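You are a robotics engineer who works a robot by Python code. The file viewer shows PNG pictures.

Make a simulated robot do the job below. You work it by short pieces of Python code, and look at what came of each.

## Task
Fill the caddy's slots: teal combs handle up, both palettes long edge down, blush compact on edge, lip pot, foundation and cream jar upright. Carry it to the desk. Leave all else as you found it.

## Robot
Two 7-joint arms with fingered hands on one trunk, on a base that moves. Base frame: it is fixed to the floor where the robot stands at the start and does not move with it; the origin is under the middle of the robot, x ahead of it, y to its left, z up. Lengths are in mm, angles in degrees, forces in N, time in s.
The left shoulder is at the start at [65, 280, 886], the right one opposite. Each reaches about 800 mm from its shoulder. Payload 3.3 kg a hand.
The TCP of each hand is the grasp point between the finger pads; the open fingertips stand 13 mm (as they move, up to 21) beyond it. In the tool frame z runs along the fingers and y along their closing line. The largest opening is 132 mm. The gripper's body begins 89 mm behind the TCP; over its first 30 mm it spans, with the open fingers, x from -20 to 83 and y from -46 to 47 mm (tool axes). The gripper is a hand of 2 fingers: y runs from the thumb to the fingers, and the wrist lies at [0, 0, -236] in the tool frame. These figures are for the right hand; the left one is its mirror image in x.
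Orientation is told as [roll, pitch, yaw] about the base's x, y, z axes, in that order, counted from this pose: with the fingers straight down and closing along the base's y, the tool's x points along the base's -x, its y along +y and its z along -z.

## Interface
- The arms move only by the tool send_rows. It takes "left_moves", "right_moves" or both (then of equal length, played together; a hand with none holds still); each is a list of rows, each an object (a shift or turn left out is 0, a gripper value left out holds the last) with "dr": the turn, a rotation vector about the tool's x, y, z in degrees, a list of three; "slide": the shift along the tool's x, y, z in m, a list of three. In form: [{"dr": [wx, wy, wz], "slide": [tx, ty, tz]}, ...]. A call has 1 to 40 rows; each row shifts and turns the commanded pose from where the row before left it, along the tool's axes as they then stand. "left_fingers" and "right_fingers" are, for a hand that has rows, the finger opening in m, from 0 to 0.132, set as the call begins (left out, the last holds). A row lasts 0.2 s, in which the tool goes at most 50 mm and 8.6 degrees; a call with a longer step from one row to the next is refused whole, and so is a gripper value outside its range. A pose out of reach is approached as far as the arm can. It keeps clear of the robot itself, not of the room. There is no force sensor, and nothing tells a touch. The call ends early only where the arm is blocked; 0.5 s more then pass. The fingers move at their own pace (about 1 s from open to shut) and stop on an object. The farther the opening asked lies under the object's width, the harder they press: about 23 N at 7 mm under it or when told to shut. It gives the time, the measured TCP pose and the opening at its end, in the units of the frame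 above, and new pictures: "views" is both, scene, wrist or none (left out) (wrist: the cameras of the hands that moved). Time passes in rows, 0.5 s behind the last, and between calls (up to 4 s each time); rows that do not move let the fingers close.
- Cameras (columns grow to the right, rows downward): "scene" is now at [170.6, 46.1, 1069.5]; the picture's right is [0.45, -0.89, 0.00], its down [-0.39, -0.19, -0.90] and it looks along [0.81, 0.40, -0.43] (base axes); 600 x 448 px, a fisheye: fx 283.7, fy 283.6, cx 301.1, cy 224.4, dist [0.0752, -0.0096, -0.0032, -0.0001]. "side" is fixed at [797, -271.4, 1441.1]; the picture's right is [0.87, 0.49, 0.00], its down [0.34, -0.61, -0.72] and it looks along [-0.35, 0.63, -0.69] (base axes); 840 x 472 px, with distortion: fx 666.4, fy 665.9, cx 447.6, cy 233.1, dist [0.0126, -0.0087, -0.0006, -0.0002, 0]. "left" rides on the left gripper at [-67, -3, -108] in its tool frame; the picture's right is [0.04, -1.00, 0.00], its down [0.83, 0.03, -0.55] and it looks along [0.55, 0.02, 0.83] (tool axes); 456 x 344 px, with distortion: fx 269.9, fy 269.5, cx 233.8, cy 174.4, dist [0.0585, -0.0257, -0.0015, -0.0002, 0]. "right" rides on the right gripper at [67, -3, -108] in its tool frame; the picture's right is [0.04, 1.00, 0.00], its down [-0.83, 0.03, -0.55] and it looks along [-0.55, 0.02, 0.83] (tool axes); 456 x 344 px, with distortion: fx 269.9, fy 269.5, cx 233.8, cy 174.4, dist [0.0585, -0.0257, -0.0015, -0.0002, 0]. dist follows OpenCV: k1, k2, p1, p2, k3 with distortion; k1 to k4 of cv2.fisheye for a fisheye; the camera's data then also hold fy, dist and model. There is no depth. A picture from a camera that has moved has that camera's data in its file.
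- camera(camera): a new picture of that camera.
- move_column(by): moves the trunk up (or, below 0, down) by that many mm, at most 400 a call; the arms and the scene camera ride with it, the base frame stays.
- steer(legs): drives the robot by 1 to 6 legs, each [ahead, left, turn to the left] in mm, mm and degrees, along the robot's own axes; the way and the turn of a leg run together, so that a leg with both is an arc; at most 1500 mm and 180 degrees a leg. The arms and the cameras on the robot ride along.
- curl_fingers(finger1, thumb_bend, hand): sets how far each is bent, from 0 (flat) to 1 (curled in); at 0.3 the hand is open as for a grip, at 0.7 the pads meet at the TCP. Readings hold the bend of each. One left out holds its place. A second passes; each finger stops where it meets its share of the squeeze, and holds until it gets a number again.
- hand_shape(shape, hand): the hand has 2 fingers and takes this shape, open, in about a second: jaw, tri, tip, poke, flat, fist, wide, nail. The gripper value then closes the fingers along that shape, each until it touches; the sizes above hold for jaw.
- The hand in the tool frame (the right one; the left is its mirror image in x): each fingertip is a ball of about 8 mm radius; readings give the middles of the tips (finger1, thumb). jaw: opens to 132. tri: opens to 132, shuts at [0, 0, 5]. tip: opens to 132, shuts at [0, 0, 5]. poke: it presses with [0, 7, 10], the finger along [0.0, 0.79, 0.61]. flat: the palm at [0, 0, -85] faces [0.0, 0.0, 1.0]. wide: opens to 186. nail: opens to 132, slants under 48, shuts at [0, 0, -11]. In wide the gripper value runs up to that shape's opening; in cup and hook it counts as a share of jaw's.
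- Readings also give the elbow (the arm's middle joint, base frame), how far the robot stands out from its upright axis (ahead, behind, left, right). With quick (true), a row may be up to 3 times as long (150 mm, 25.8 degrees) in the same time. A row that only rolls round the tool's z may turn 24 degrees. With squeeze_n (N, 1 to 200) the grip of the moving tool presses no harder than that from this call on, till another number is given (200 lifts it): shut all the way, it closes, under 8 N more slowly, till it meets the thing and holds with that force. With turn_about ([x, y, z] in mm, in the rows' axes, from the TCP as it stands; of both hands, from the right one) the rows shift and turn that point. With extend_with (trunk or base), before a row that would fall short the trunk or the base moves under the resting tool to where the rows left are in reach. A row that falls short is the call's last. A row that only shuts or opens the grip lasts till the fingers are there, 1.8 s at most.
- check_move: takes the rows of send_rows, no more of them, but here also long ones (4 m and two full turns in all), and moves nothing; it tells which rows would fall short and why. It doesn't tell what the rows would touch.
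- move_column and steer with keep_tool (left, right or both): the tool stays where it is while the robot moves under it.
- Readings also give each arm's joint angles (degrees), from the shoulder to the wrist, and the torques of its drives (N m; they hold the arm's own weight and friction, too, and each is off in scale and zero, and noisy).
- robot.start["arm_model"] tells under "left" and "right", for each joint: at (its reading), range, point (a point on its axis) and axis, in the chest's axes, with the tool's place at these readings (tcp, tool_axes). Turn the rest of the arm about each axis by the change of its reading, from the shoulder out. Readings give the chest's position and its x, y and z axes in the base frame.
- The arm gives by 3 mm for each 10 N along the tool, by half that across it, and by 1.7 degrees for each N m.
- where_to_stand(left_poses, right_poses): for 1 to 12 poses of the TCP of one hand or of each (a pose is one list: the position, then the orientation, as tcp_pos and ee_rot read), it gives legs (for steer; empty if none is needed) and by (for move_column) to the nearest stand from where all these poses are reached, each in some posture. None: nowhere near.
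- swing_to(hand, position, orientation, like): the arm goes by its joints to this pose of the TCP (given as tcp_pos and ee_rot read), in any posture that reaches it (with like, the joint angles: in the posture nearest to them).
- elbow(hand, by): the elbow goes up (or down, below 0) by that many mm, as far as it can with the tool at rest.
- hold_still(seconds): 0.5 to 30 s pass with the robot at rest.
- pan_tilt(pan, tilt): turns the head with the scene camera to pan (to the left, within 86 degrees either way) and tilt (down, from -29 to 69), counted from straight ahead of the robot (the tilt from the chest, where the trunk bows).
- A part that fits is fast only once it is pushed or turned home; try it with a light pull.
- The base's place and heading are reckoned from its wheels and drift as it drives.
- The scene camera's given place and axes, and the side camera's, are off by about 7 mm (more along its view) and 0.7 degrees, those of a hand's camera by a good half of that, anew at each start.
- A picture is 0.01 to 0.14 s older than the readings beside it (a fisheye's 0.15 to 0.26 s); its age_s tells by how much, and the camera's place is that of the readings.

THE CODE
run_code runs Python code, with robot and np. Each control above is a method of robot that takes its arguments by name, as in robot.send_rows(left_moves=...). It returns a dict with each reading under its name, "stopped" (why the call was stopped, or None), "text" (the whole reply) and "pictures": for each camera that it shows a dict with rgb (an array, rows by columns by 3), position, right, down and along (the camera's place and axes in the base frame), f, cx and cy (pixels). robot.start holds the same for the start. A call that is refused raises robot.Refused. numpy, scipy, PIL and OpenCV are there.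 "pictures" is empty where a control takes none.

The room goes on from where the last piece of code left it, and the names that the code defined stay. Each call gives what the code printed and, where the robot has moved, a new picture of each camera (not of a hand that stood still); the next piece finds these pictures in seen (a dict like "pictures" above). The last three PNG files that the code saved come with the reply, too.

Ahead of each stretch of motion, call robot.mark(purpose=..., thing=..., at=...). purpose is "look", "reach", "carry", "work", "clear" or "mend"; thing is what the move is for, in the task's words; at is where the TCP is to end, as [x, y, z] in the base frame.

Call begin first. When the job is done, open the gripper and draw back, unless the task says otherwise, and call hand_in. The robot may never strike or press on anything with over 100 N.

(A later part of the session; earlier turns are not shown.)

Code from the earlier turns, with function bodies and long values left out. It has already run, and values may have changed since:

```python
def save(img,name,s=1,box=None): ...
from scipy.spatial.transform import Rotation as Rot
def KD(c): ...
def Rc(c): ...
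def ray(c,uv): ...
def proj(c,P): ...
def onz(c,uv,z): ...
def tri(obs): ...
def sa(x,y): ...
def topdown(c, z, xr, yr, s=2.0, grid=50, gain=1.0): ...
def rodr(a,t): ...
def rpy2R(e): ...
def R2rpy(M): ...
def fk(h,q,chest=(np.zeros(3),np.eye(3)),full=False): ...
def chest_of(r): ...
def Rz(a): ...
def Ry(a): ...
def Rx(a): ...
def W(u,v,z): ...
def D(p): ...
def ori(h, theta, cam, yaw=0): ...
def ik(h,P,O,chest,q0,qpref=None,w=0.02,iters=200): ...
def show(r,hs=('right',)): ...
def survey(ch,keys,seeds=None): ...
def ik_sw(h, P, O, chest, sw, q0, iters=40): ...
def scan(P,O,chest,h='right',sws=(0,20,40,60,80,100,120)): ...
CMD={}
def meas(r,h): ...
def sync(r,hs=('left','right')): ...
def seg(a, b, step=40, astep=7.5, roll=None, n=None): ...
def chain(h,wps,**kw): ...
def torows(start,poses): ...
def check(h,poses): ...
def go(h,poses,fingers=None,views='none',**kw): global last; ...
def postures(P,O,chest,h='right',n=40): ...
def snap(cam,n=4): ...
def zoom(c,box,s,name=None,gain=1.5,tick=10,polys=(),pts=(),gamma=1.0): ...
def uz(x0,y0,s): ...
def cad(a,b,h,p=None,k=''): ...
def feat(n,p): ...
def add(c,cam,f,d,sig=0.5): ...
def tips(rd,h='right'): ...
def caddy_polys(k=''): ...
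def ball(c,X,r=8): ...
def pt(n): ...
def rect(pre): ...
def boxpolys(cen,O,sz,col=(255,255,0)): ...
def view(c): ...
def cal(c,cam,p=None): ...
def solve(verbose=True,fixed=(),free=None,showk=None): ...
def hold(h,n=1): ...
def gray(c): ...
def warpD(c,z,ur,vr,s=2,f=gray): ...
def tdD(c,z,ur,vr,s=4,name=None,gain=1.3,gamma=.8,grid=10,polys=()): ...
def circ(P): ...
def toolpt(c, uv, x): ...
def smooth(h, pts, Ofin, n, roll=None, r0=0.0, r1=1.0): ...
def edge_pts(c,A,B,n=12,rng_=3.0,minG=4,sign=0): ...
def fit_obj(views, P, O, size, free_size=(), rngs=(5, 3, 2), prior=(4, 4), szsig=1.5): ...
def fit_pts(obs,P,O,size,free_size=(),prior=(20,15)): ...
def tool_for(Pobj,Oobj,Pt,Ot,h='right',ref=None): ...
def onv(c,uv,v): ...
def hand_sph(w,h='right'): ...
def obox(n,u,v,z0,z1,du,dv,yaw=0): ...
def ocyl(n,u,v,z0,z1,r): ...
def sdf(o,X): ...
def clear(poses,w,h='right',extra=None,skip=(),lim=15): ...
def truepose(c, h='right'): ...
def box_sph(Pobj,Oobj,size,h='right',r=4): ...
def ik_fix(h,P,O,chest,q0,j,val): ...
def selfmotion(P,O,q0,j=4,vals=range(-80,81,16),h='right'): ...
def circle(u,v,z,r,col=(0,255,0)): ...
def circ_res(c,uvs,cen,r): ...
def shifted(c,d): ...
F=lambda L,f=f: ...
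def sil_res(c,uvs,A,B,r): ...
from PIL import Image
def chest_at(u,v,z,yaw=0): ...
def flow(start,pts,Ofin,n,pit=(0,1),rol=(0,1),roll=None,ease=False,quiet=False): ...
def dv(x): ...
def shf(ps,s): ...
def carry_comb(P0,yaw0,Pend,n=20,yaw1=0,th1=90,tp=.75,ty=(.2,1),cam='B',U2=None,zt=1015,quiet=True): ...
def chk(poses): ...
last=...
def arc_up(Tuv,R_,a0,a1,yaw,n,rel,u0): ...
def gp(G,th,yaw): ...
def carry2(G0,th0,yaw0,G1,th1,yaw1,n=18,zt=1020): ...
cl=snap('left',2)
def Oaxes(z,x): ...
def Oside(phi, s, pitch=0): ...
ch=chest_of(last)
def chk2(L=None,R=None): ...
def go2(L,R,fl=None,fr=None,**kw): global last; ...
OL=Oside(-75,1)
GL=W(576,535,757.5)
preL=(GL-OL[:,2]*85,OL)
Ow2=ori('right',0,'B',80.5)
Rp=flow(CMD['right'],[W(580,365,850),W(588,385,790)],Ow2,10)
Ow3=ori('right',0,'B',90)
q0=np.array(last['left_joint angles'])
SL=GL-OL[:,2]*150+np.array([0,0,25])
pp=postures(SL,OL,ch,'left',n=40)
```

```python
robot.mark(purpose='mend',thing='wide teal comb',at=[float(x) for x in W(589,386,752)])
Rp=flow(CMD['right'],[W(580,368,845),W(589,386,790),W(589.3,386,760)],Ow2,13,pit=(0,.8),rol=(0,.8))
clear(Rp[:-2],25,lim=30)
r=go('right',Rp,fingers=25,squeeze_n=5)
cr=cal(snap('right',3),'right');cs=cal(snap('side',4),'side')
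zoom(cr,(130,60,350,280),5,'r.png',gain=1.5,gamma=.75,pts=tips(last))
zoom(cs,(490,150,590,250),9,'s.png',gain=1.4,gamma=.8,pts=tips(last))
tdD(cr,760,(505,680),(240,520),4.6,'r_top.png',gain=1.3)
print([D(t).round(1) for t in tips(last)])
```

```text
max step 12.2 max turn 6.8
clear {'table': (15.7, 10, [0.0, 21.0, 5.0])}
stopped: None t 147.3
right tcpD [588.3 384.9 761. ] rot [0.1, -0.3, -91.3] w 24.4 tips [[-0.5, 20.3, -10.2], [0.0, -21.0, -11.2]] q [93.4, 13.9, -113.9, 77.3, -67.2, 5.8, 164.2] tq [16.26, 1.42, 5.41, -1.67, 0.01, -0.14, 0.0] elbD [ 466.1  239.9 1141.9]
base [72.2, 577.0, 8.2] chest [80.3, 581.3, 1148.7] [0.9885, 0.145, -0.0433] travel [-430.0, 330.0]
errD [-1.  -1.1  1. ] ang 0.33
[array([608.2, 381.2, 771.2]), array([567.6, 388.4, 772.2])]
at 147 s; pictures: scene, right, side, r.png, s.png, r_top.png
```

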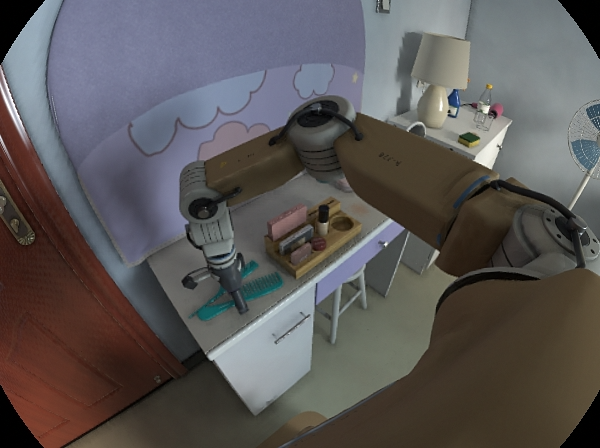

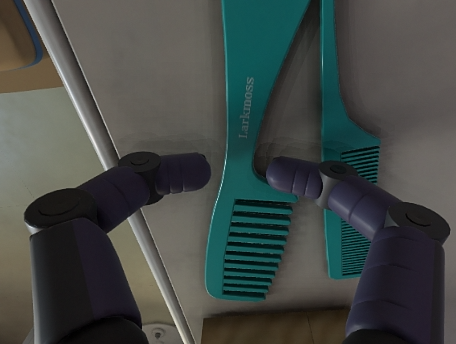

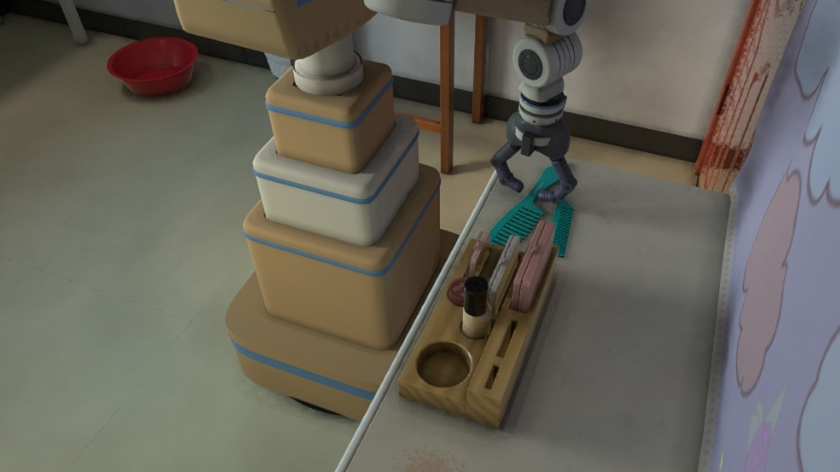

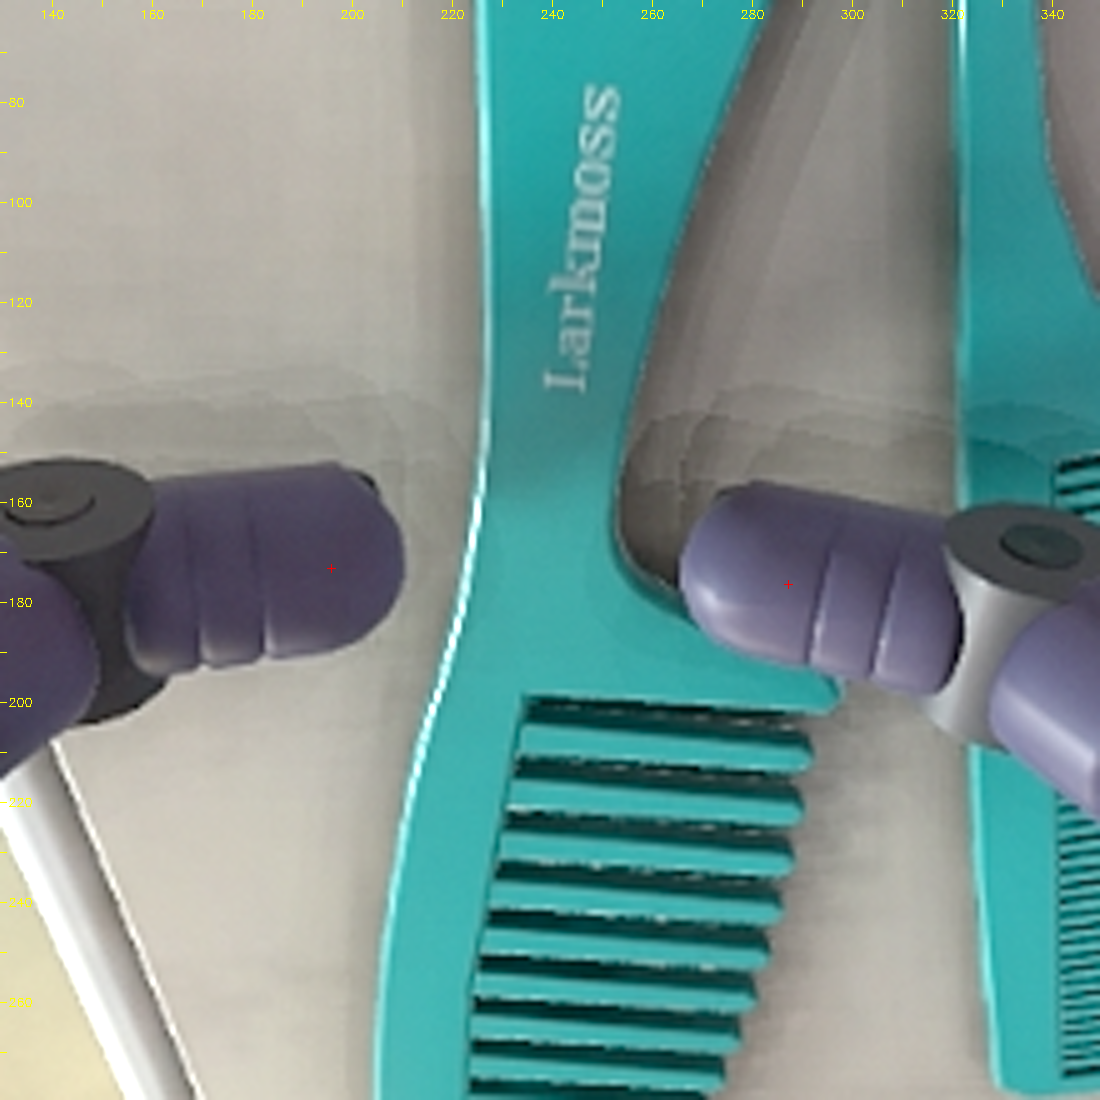

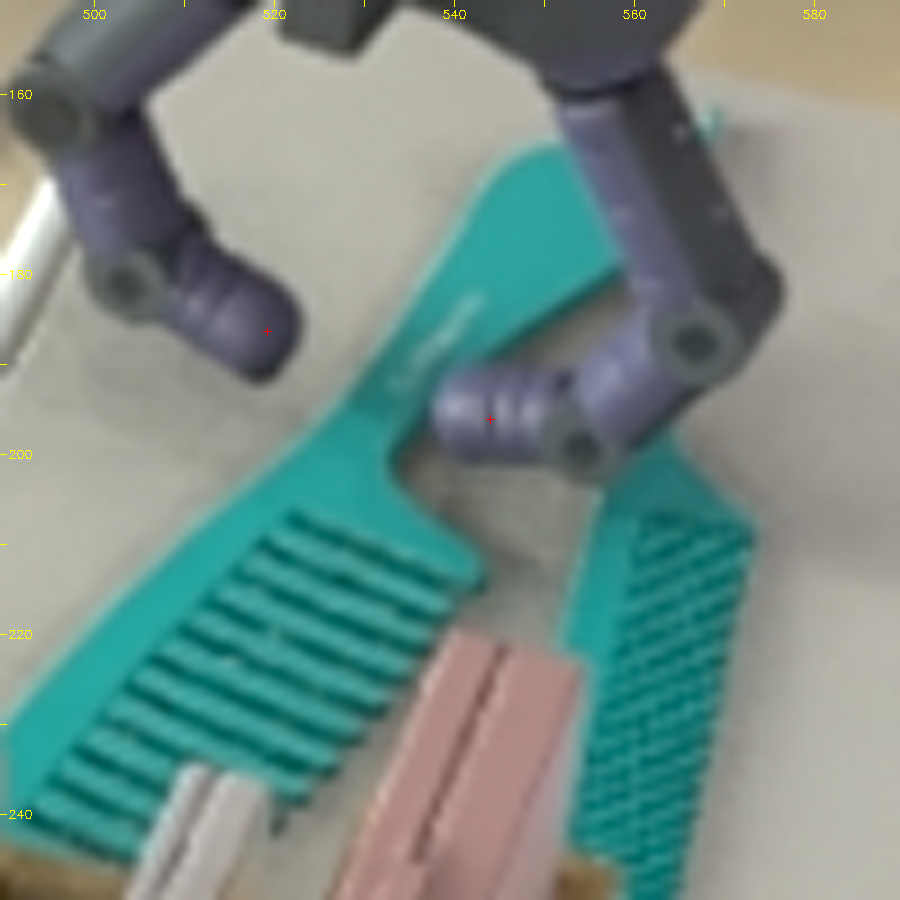

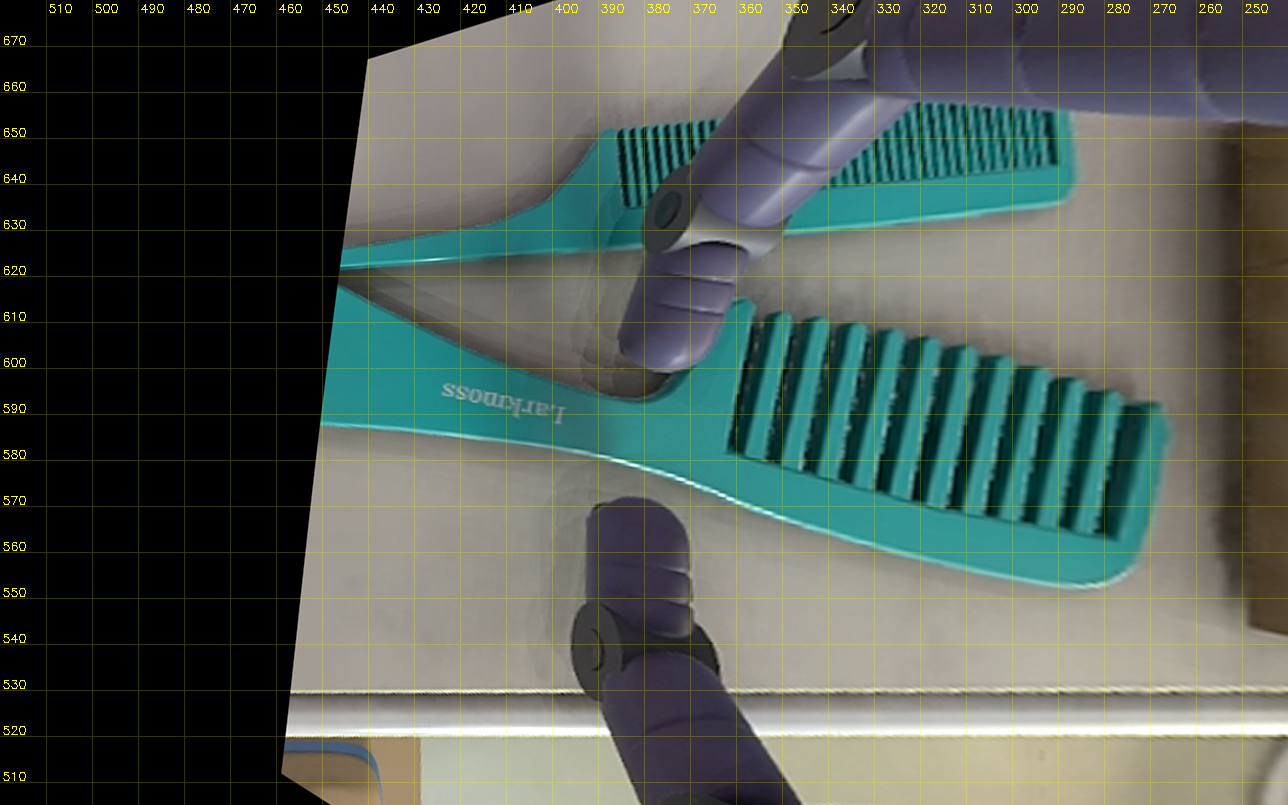

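```python
r=go('right',[(W(590,386.3,756),Ow2),(W(590,386.3,752.5),Ow2),(W(590,386.3,751),Ow2)])
r=go('right',hold('right',1),fingers=0,squeeze_n=5)
print('w',r['right_gripper_width'])
if 9<r['right_gripper_width']<19:
    robot.mark(purpose='work',thing='wide teal comb',at=[float(x) for x in W(577,478,752)])
    t=np.linspace(0,1,11)[1:];s=0.4*t+0.6*(3*t**2-2*t**3)
    ps=[(W(590-13*min(1,a*1.8),386.3+92*b,753.5 if a<.95 else 752),ori('right',0,'B',80.5+9.5*min(1,a*1.8))) for a,b in zip(t,s)]
    print(chk2(R=ps))
    r=go('right',ps)
cr=cal(snap('right',3),'right');cs=cal(snap('side',4),'side')
zoom(cr,(130,0,350,344),3.5,'r.png',gain=1.5,gamma=.75,pts=tips(last))
tdD(cs,760,(505,680),(300,590),4.4,'s_top.png',gain=1.4)
tdD(cr,760,(505,680),(300,590),4.4,'r_top.png',gain=1.3)
```

```text
stopped: None t 148.2
right tcpD [589.1 384.7 752.3] rot [0.1, -0.3, -91.3] w 24.4 tips [[-0.5, 20.3, -10.2], [0.0, -21.0, -11.2]] q [94.1, 13.1, -116.6, 77.1, -64.7, 7.0, 165.0] tq [15.27, 1.08, 4.83, -2.11, 0.03, -0.08, -0.09] elbD [ 467.9  242.6 1142.6]
base [72.2, 577.0, 8.2] chest [78.4, 581.0, 1144.3] [0.9884, 0.1449, -0.0447] travel [-430.0, 330.0]
errD [-0.9 -1.6  1.3] ang 0.33
stopped: None t 149.1
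right tcpD [589.  384.7 752.5] rot [0.1, -0.3, -91.3] w 14.0 tips [[-0.4, 14.1, -11.0], [0.5, -15.9, -11.5]] q [94.1, 13.1, -116.6, 77.1, -64.7, 7.0, 164.9] tq [15.31, 0.65, 4.74, -2.16, 0.04, -0.05, -0.06] elbD [ 468.8  241.  1143.7]
base [72.2, 577.0, 8.2] chest [78.4, 581.1, 1144.3] [0.9884, 0.1449, -0.0447] travel [-426.0, 335.0]
errD [-1.  -1.6  1.5] ang 0.33
w 14.0
OK
stopped: None t 151.6
right tcpD [578.1 477.3 752.6] rot [0.0, -0.1, -82.0] w 12.0 tips [[-0.2, 13.2, -10.9], [-0.3, -15.6, -12.3]] q [92.5, -1.9, -114.6, 68.3, -66.9, 8.7, 162.4] tq [14.32, 1.36, 4.51, -1.58, 0.13, -0.04, -0.1] elbD [ 466.9  320.8 1133.6]
base [72.2, 577.0, 8.2] chest [79.1, 581.8, 1145.1] [0.9885, 0.1449, -0.0444] travel [-426.0, 335.0]
errD [ 1.1 -1.   0.6] ang 0.14
at 152 s; pictures: scene, right, side, r.png, s_top.png, r_top.png
```

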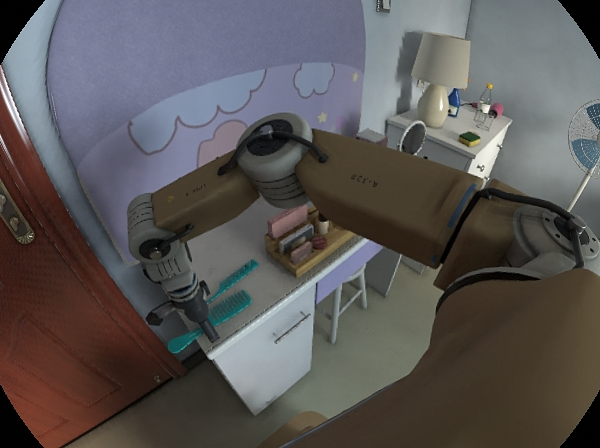

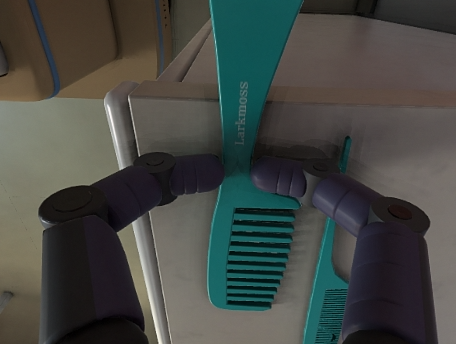

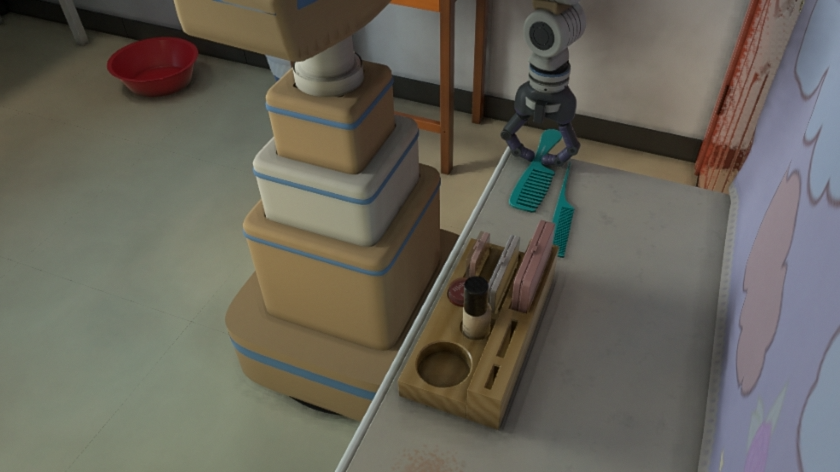

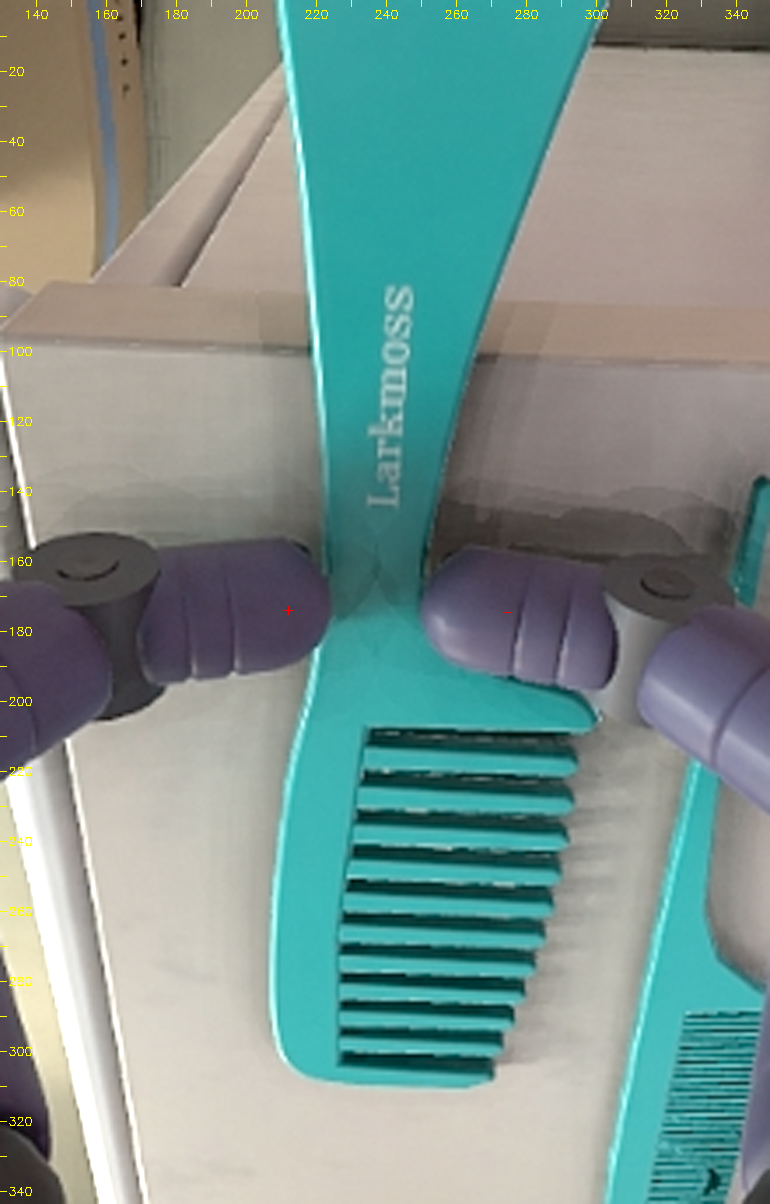

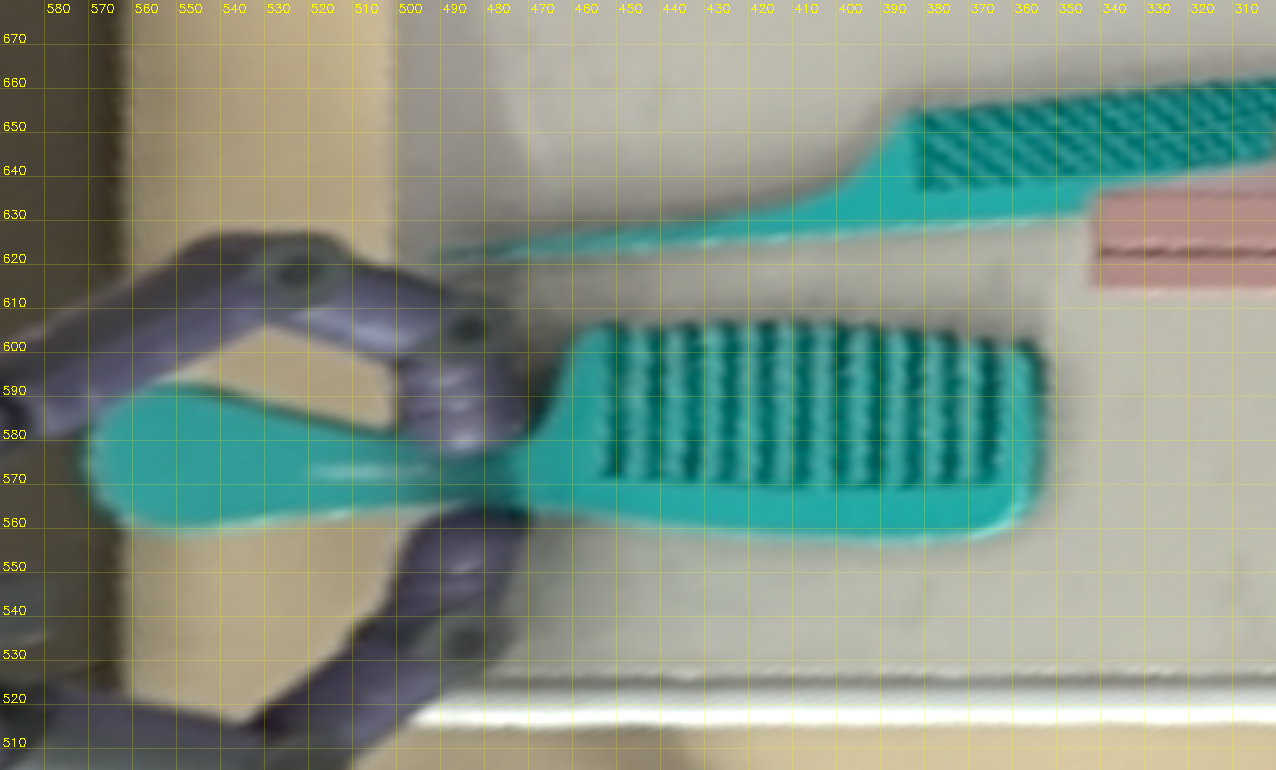

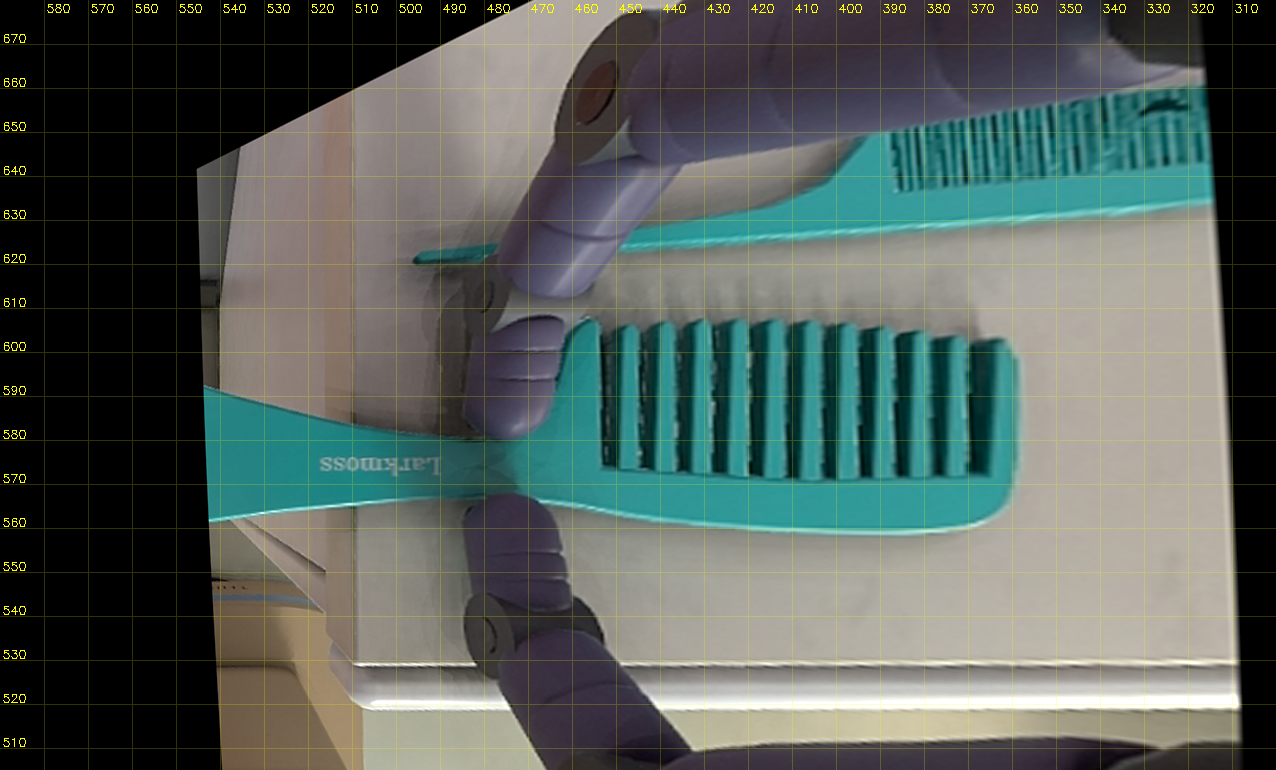

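```python
robot.mark(purpose='clear',thing='wide teal comb',at=[float(x) for x in W(646,345,800)])
r=go('right',hold('right',1),fingers=24)
Ot=ori('right',0,'B',95.6)
Rp=flow(CMD['right'],[W(577,477,775),W(600,420,805),W(646,346,800)],Ot,9)
print(chk2(R=Rp))
r=go('right',Rp,fingers=24)
robot.mark(purpose='reach',thing='wide teal comb',at=[float(x) for x in GL])
r=robot.swing_to(hand='left',position=[float(x) for x in SL],orientation=[float(x) for x in R2rpy(OL)],like=[33,42,-75,75,0,49,40])
last=r;show(r,('left','right'));CMD['left']=(SL,OL)
print(D(meas(r,'left')[0]-SL))
cl=snap('left',3);cr=cal(snap('right',3),'right');cs=cal(snap('side',4),'side')
Image.fromarray(zoom(cl,(0,0,456,344),2.5,None,gain=1.6,gamma=.75,pts=[W(576,540,757.5),W(576,570,757.5),W(583,357,757.5)])).save('l.png')
tdD(cr,759,(505,700),(260,520),4.4,'r_top.png',gain=1.3)
```

```text
stopped: None t 152.7
right tcpD [573.8 478.8 750.8] rot [0.0, -0.1, -82.0] w 23.2 tips [[-0.2, 19.9, -11.3], [-0.3, -20.9, -12.2]] q [92.4, -1.9, -114.7, 68.4, -66.8, 8.5, 162.4] tq [15.57, 1.52, 4.84, -2.16, -0.04, -0.08, -0.04] elbD [ 465.4  322.8 1133.5]
base [72.2, 577.0, 8.2] chest [79.4, 581.9, 1145.0] [0.9884, 0.1449, -0.0447] travel [-426.0, 335.0]
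errD [-3.2  0.5 -1.2] ang 0.14
max step 24.0 max turn 0.6
OK
stopped: None t 155.4
right tcpD [643.3 346.4 800.6] rot [0.0, -0.3, -76.3] w 23.7 tips [[-0.2, 19.9, -11.3], [-0.3, -20.9, -12.2]] q [100.3, 11.5, -121.7, 62.1, -66.3, 20.2, 137.4] tq [16.64, 1.41, 4.36, -2.7, -0.09, -0.12, -0.01] elbD [ 469.8  250.2 1170.7]
base [72.2, 577.0, 8.2] chest [80.0, 580.9, 1145.4] [0.9884, 0.1449, -0.0448] travel [-426.0, 335.0]
errD [-2.7  0.4  0.6] ang 0.3
Traceback (most recent call last):
  File "code108", line 8, in <module>
    r=robot.swing_to(hand='left',position=[float(x) for x in SL],orientation=[float(x) for x in R2rpy(OL)],like=[33,42,-75,75,0,49,40])
Refused: it found no way there; nothing moved
at 155 s; pictures: scene, right, side
```

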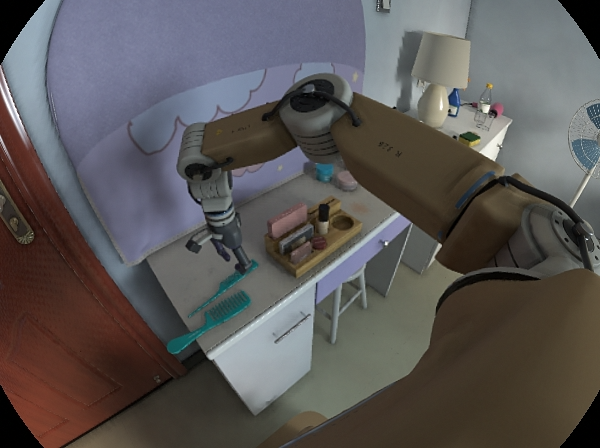

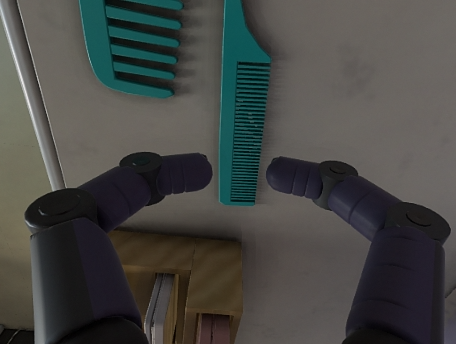

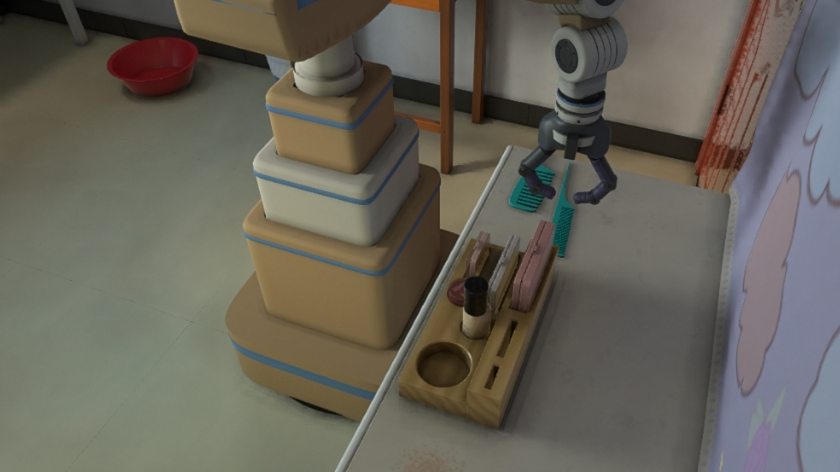

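```python
print(R2rpy(OL), np.abs(rpy2R(R2rpy(OL))-OL).max())
ch=chest_of(last);sync(last,('left',))
q0=np.array(last['left_joint angles'])
for like in ([33,42,-75,75,0,49,40],[43,42,-101,72,31,47,59],[21,32,-34,67,-51,43,7]):
    q1,e=ik_fix('left',SL,OL,ch,like,2,like[2])
    Lp=[fk('left',q0+(q1-q0)*t,ch) for t in np.linspace(0,1,31)[1:]]
    rw=torows(CMD['left'],Lp);print(q1.round(),'max step',round(max(np.linalg.norm(x['slide']) for x in rw)*1000,1),'max turn',round(max(np.linalg.norm(x['dr']) for x in rw),1))
    print(chk2(L=Lp+[(GL,OL)]))
```

```text
[  90.     0.  -156.9] 2.220446049250313e-16
[ 33.  43. -75.  77.   1.  48.  41.] max step 30.9 max turn 8.7
left hand would fall short: row 21, 22, 23, 24, 25, 26, 27, 28, 29, 30, 31 (row 21: joint 1 at its end (1 is at the shoulder); short by 20.0 mm and 6.0 degrees; another posture of the arm reaches the last pose; with extend_with the robot looks for a place from which the rows are in reach)
left fingertips at the last pose, as now bent (base frame): [[496.0, 607.0, 832.0], [496.0, 607.0, 683.0]]
[  44.   43. -101.   74.   30.   46.   59.] max step 28.9 max turn 9.4
left hand would fall short: row 20, 21, 22, 23, 24, 25, 26, 27, 28, 29, 30, 31 (row 20: joint 1 at its end (1 is at the shoulder); short by 22.0 mm and 6.0 degrees; another posture of the arm reaches the last pose; with extend_with the robot looks for a place from which the rows are in reach)
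left fingertips at the last pose, as now bent (base frame): [[495.0, 607.0, 833.0], [496.0, 607.0, 684.0]]
[ 20.  33. -34.  70. -50.  42.   8.] max step 34.9 max turn 8.2
left hand would fall short: row 22, 23, 24, 25, 26, 27, 28, 29, 30, 31 (row 22: joint 1 at its end (1 is at the shoulder); short by 26.0 mm and 7.0 degrees; another posture of the arm reaches the last pose; with extend_with the robot looks for a place from which the rows are in reach)
left fingertips at the last pose, as now bent (base frame): [[495.0, 607.0, 833.0], [496.0, 607.0, 684.0]]
at 155 s; pictures: scene, side
```

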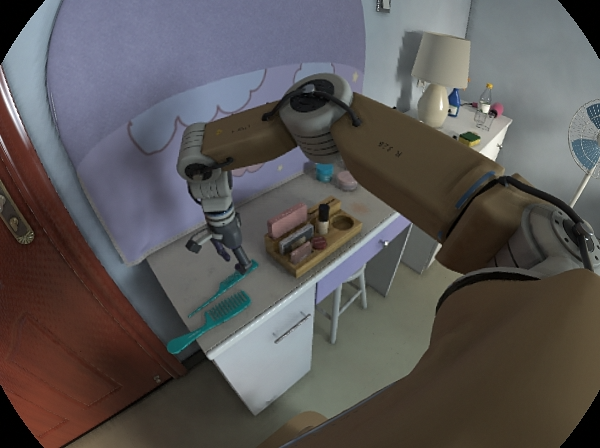

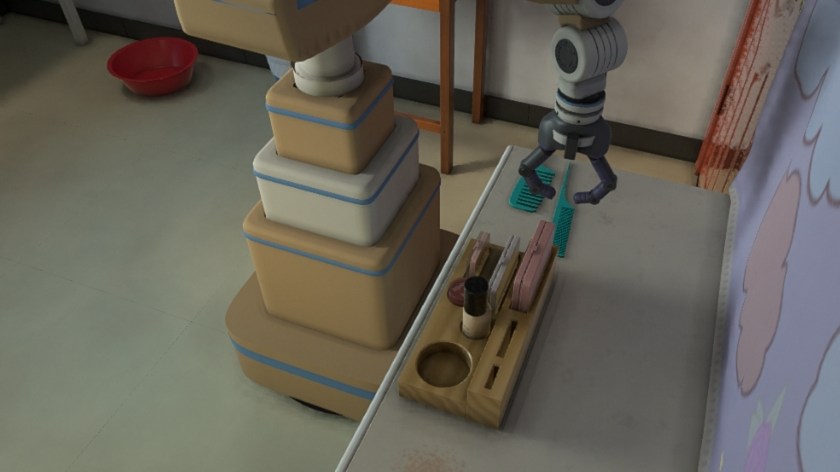

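```python
q1,e=ik_fix('left',SL,OL,ch,[33,42,-75,75,0,49,40],2,-75)
done=False
for t in (0.9,0.8,0.7,0.6):
    qq=q0+(q1-q0)*t;P_,O_=fk('left',qq,ch)
    try:
        r=robot.swing_to(hand='left',position=[float(x) for x in P_],orientation=[float(x) for x in R2rpy(O_)],like=[float(x) for x in qq])
        last=r;show(r,('left','right'));CMD['left']=(P_,O_);print(t,D(meas(r,'left')[0]-P_));done=True;break
    except robot.Refused as e: print(t,D(P_),e)
if done:
    sync(last,('left',))
    Lp=flow(CMD['left'],[SL,preL[0]],OL,10);print(chk2(L=Lp+[(GL,OL)]))
```

```text
stopped: None t 159.3
left tcpD [562.6 755.7 826.6] rot [89.5, 16.4, -152.5] w 131.8 tips [[0.9, 74.1, 4.9], [0.5, -74.7, 4.7]] q [29.3, 54.1, -61.9, 82.8, -5.8, 49.4, 26.7] tq [7.76, 6.72, 4.54, 2.32, 0.85, 0.52, -0.03] elbD [ 274.1 1064.1  981.8]
right tcpD [643.5 346.9 800.7] rot [0.0, -0.3, -76.3] w 23.7 tips [[-0.2, 19.9, -11.3], [-0.3, -20.9, -12.2]] q [100.3, 11.6, -121.6, 62.3, -66.3, 20.1, 137.5] tq [16.83, 1.13, 4.16, -2.92, -0.06, -0.08, -0.06] elbD [ 467.   248.6 1170.7]
base [72.2, 577.0, 8.2] chest [80.3, 581.0, 1144.8] [0.9884, 0.1449, -0.0451] travel [-426.0, 335.0]
0.9 [ 0.3 -0.4 -0.8]
max step 17.5 max turn 1.7
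OK
at 159 s; pictures: scene, left, side
```

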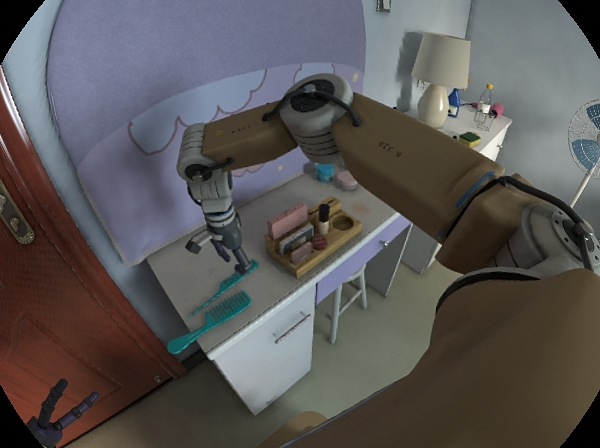

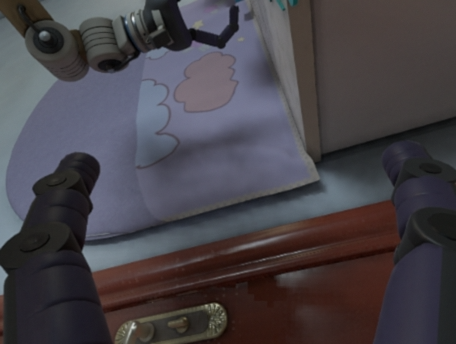

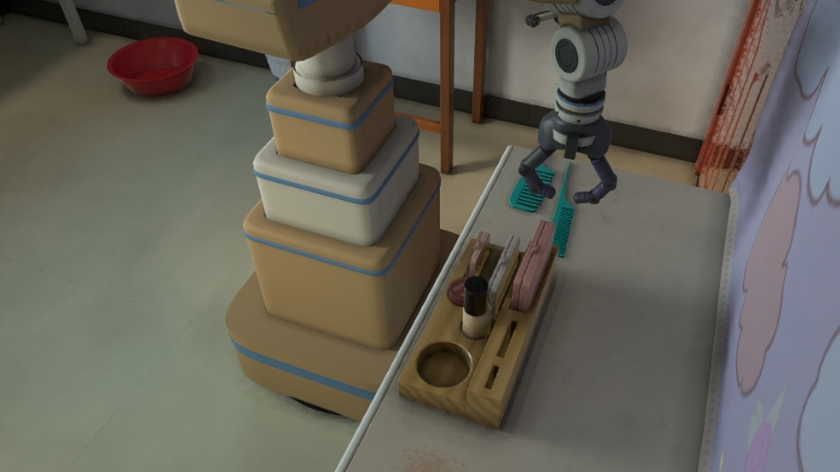

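```python
GL=W(574.2,535,757.5)
Lp=flow(CMD['left'],[GL-OL[:,2]*130+np.array([0,0,15]),GL-OL[:,2]*60,GL],OL,12,pit=(0,.6),rol=(0,.6),ease=True)
print([D(p).round() for p,o in Lp])
print(chk2(L=Lp))
r=go('left',Lp,fingers=36)
cl=snap('left',4);cc=cal(snap('scene',4),'scene')
zoom(cl,(120,0,350,260),4,'l.png',gain=1.8,gamma=.7,pts=tips(last,'left')+[W(575.5,530,757.5),W(576,570,757.5),W(583,357,757.5)])
zoom(cc,(130,270,270,400),7,'c.png',gain=1.6,gamma=.75,pts=tips(last,'left'))
print([D(t).round(1) for t in tips(last,'left')])
```

```text
max step 25.5 max turn 2.4
[array([559., 745., 819.]), array([554., 731., 809.]), array([550., 714., 798.]), array([546., 695., 787.]), array([542., 674., 777.]), array([540., 652., 770.]), array([546., 628., 763.]), array([555., 605., 758.]), array([561., 583., 758.]), array([567., 563., 758.]), array([571., 547., 758.]), array([574., 535., 758.])]
OK
stopped: None t 162.7
left tcpD [574.5 536.4 756.3] rot [90.0, -0.2, -156.7] w 36.4 tips [[0.1, 26.4, 4.7], [-0.1, -26.9, 5.6]] q [34.8, 17.4, -68.5, 57.8, -11.5, 40.9, 29.2] tq [10.68, -0.88, 2.77, 3.12, 0.56, 0.74, -0.05] elbD [336.5 906.9 909.3]
base [72.2, 577.0, 8.2] chest [81.7, 579.8, 1145.0] [0.9884, 0.1449, -0.0454] travel [-426.0, 335.0]
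errD [ 0.3  1.4 -1.2] ang 0.28
[array([575.9, 531.9, 782.7]), array([575.8, 530.9, 729.4])]
at 163 s; pictures: scene, left, side, l.png, c.png
```

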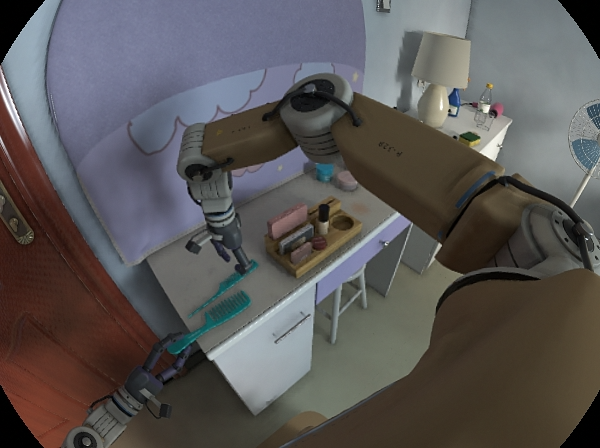

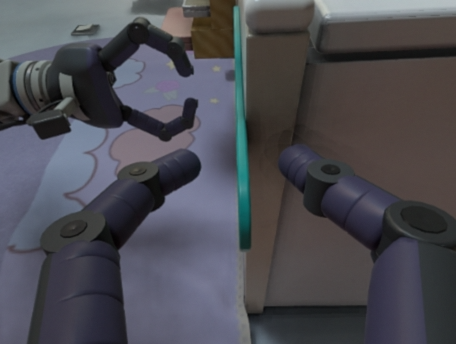

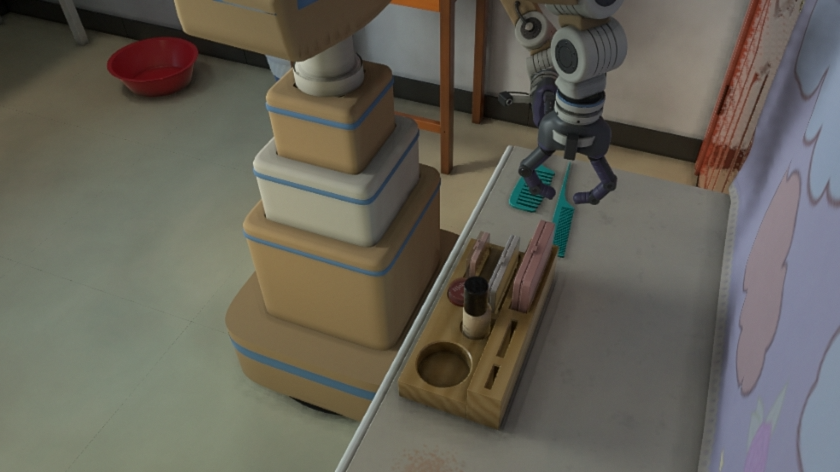

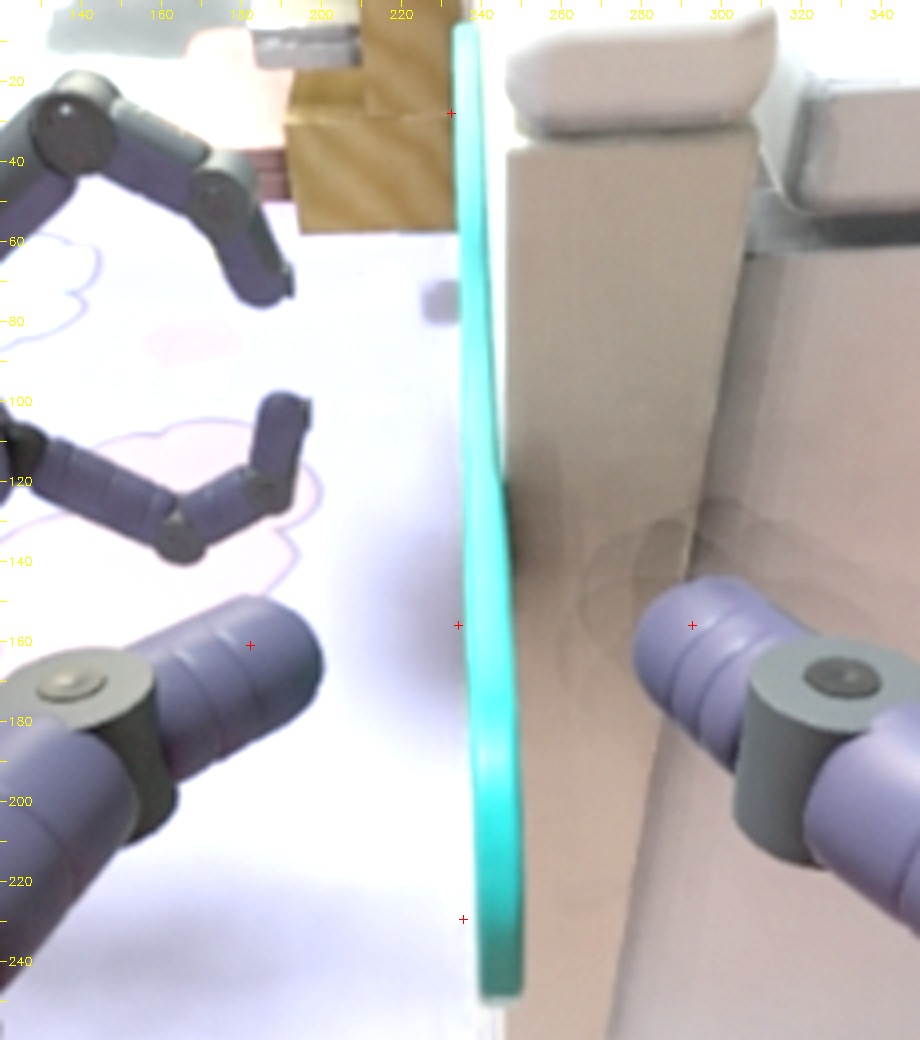

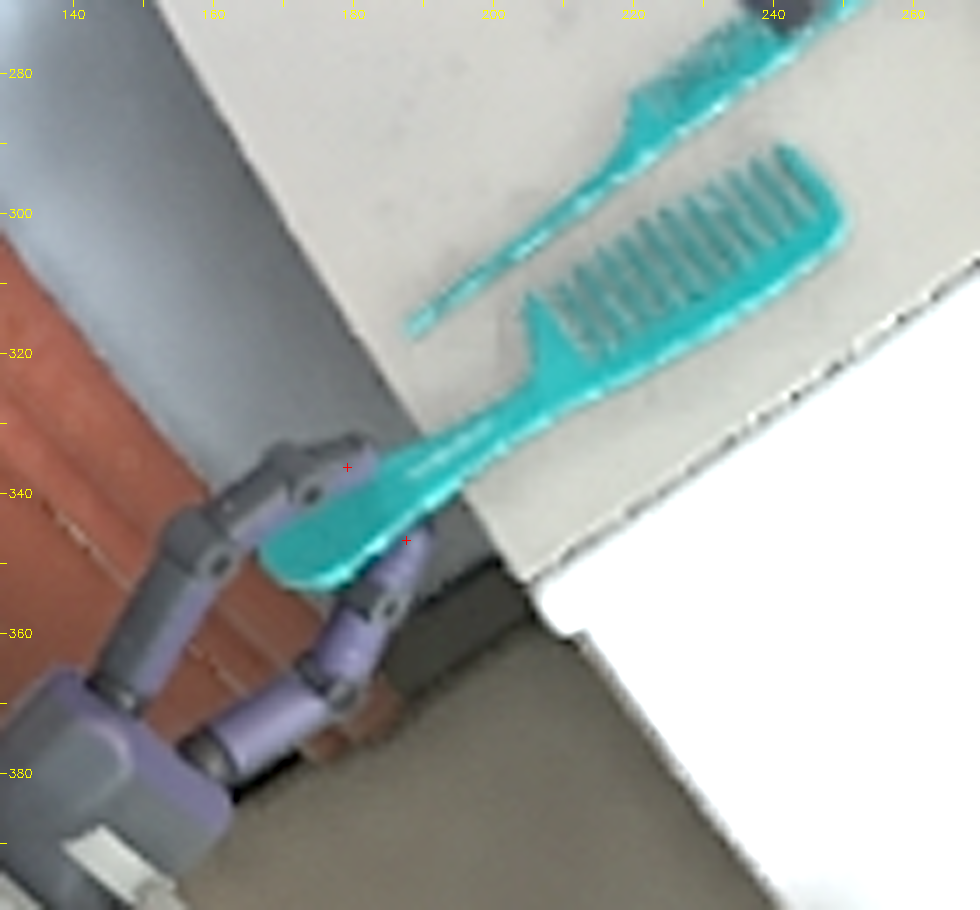

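```python
GL2=GL+[0,0,-1.5]
r=go('left',[(GL2,OL)])
r=go('left',hold('left',1),fingers=0)
cl0=snap('left',3)
if r['left_gripper_width']<8:
    robot.mark(purpose='carry',thing='wide teal comb',at=[float(x) for x in W(643.6,86,945)])
    r=go('left',[(GL2+W(0,1,5),OL),(GL2+W(-1,6,14),OL),(GL2+W(-3,18,24),OL),(GL2+W(-5,34,32),OL)])
cl=snap('left',4);cc=cal(snap('scene',4),'scene')
a=zoom(cl0,(170,0,310,270),4,None,gain=1.4,gamma=.7);b=zoom(cl,(170,0,310,270),4,None,gain=1.4,gamma=.7)
Image.fromarray(np.hstack([a,b])).save('l.png')
zoom(cc,(110,270,270,410),7,'c.png',gain=1.5,gamma=.75,pts=tips(last,'left'))
```

```text
stopped: None t 163.0
left tcpD [574.  535.2 757.1] rot [90.0, -0.2, -156.7] w 36.4 tips [[0.1, 26.4, 4.7], [-0.1, -26.9, 5.6]] q [34.8, 17.3, -68.5, 57.6, -11.5, 41.0, 29.2] tq [9.8, -0.75, 2.93, 3.05, 0.7, 0.7, -0.06] elbD [336.6 905.9 907.6]
base [72.2, 577.0, 8.2] chest [81.7, 579.8, 1145.0] [0.9884, 0.145, -0.0454] travel [-426.0, 335.0]
errD [-0.2  0.2  1.1] ang 0.28
stopped: None t 165.1
left tcpD [574.  535.6 756.7] rot [90.0, -0.2, -156.7] w 2.2 tips [[0.4, 8.0, 3.7], [0.0, -7.2, 4.3]] q [34.8, 17.3, -68.5, 57.4, -11.5, 41.2, 29.1] tq [10.15, -0.77, 3.04, 3.07, 0.63, 0.71, -0.04] elbD [336.6 905.9 907.6]
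base [72.2, 577.0, 8.2] chest [81.7, 579.8, 1145.0] [0.9884, 0.145, -0.0454] travel [-426.0, 335.0]
errD [-0.2  0.6  0.7] ang 0.28
stopped: None t 166.4
left tcpD [568.2 569.6 788.1] rot [89.9, -0.3, -156.7] w 2.2 tips [[0.4, 8.0, 3.7], [0.4, -5.7, 4.2]] q [33.2, 26.7, -65.2, 71.8, -13.3, 36.2, 31.7] tq [10.37, 0.69, 3.39, 3.25, 0.67, 0.76, -0.08] elbD [328.6 946.  919.1]
base [72.2, 577.0, 8.2] chest [81.6, 580.2, 1145.0] [0.9884, 0.1449, -0.0453] travel [-426.0, 335.0]
errD [-1.   0.6  0.1] ang 0.37
at 166 s; pictures: scene, left, side, l.png, c.png
```

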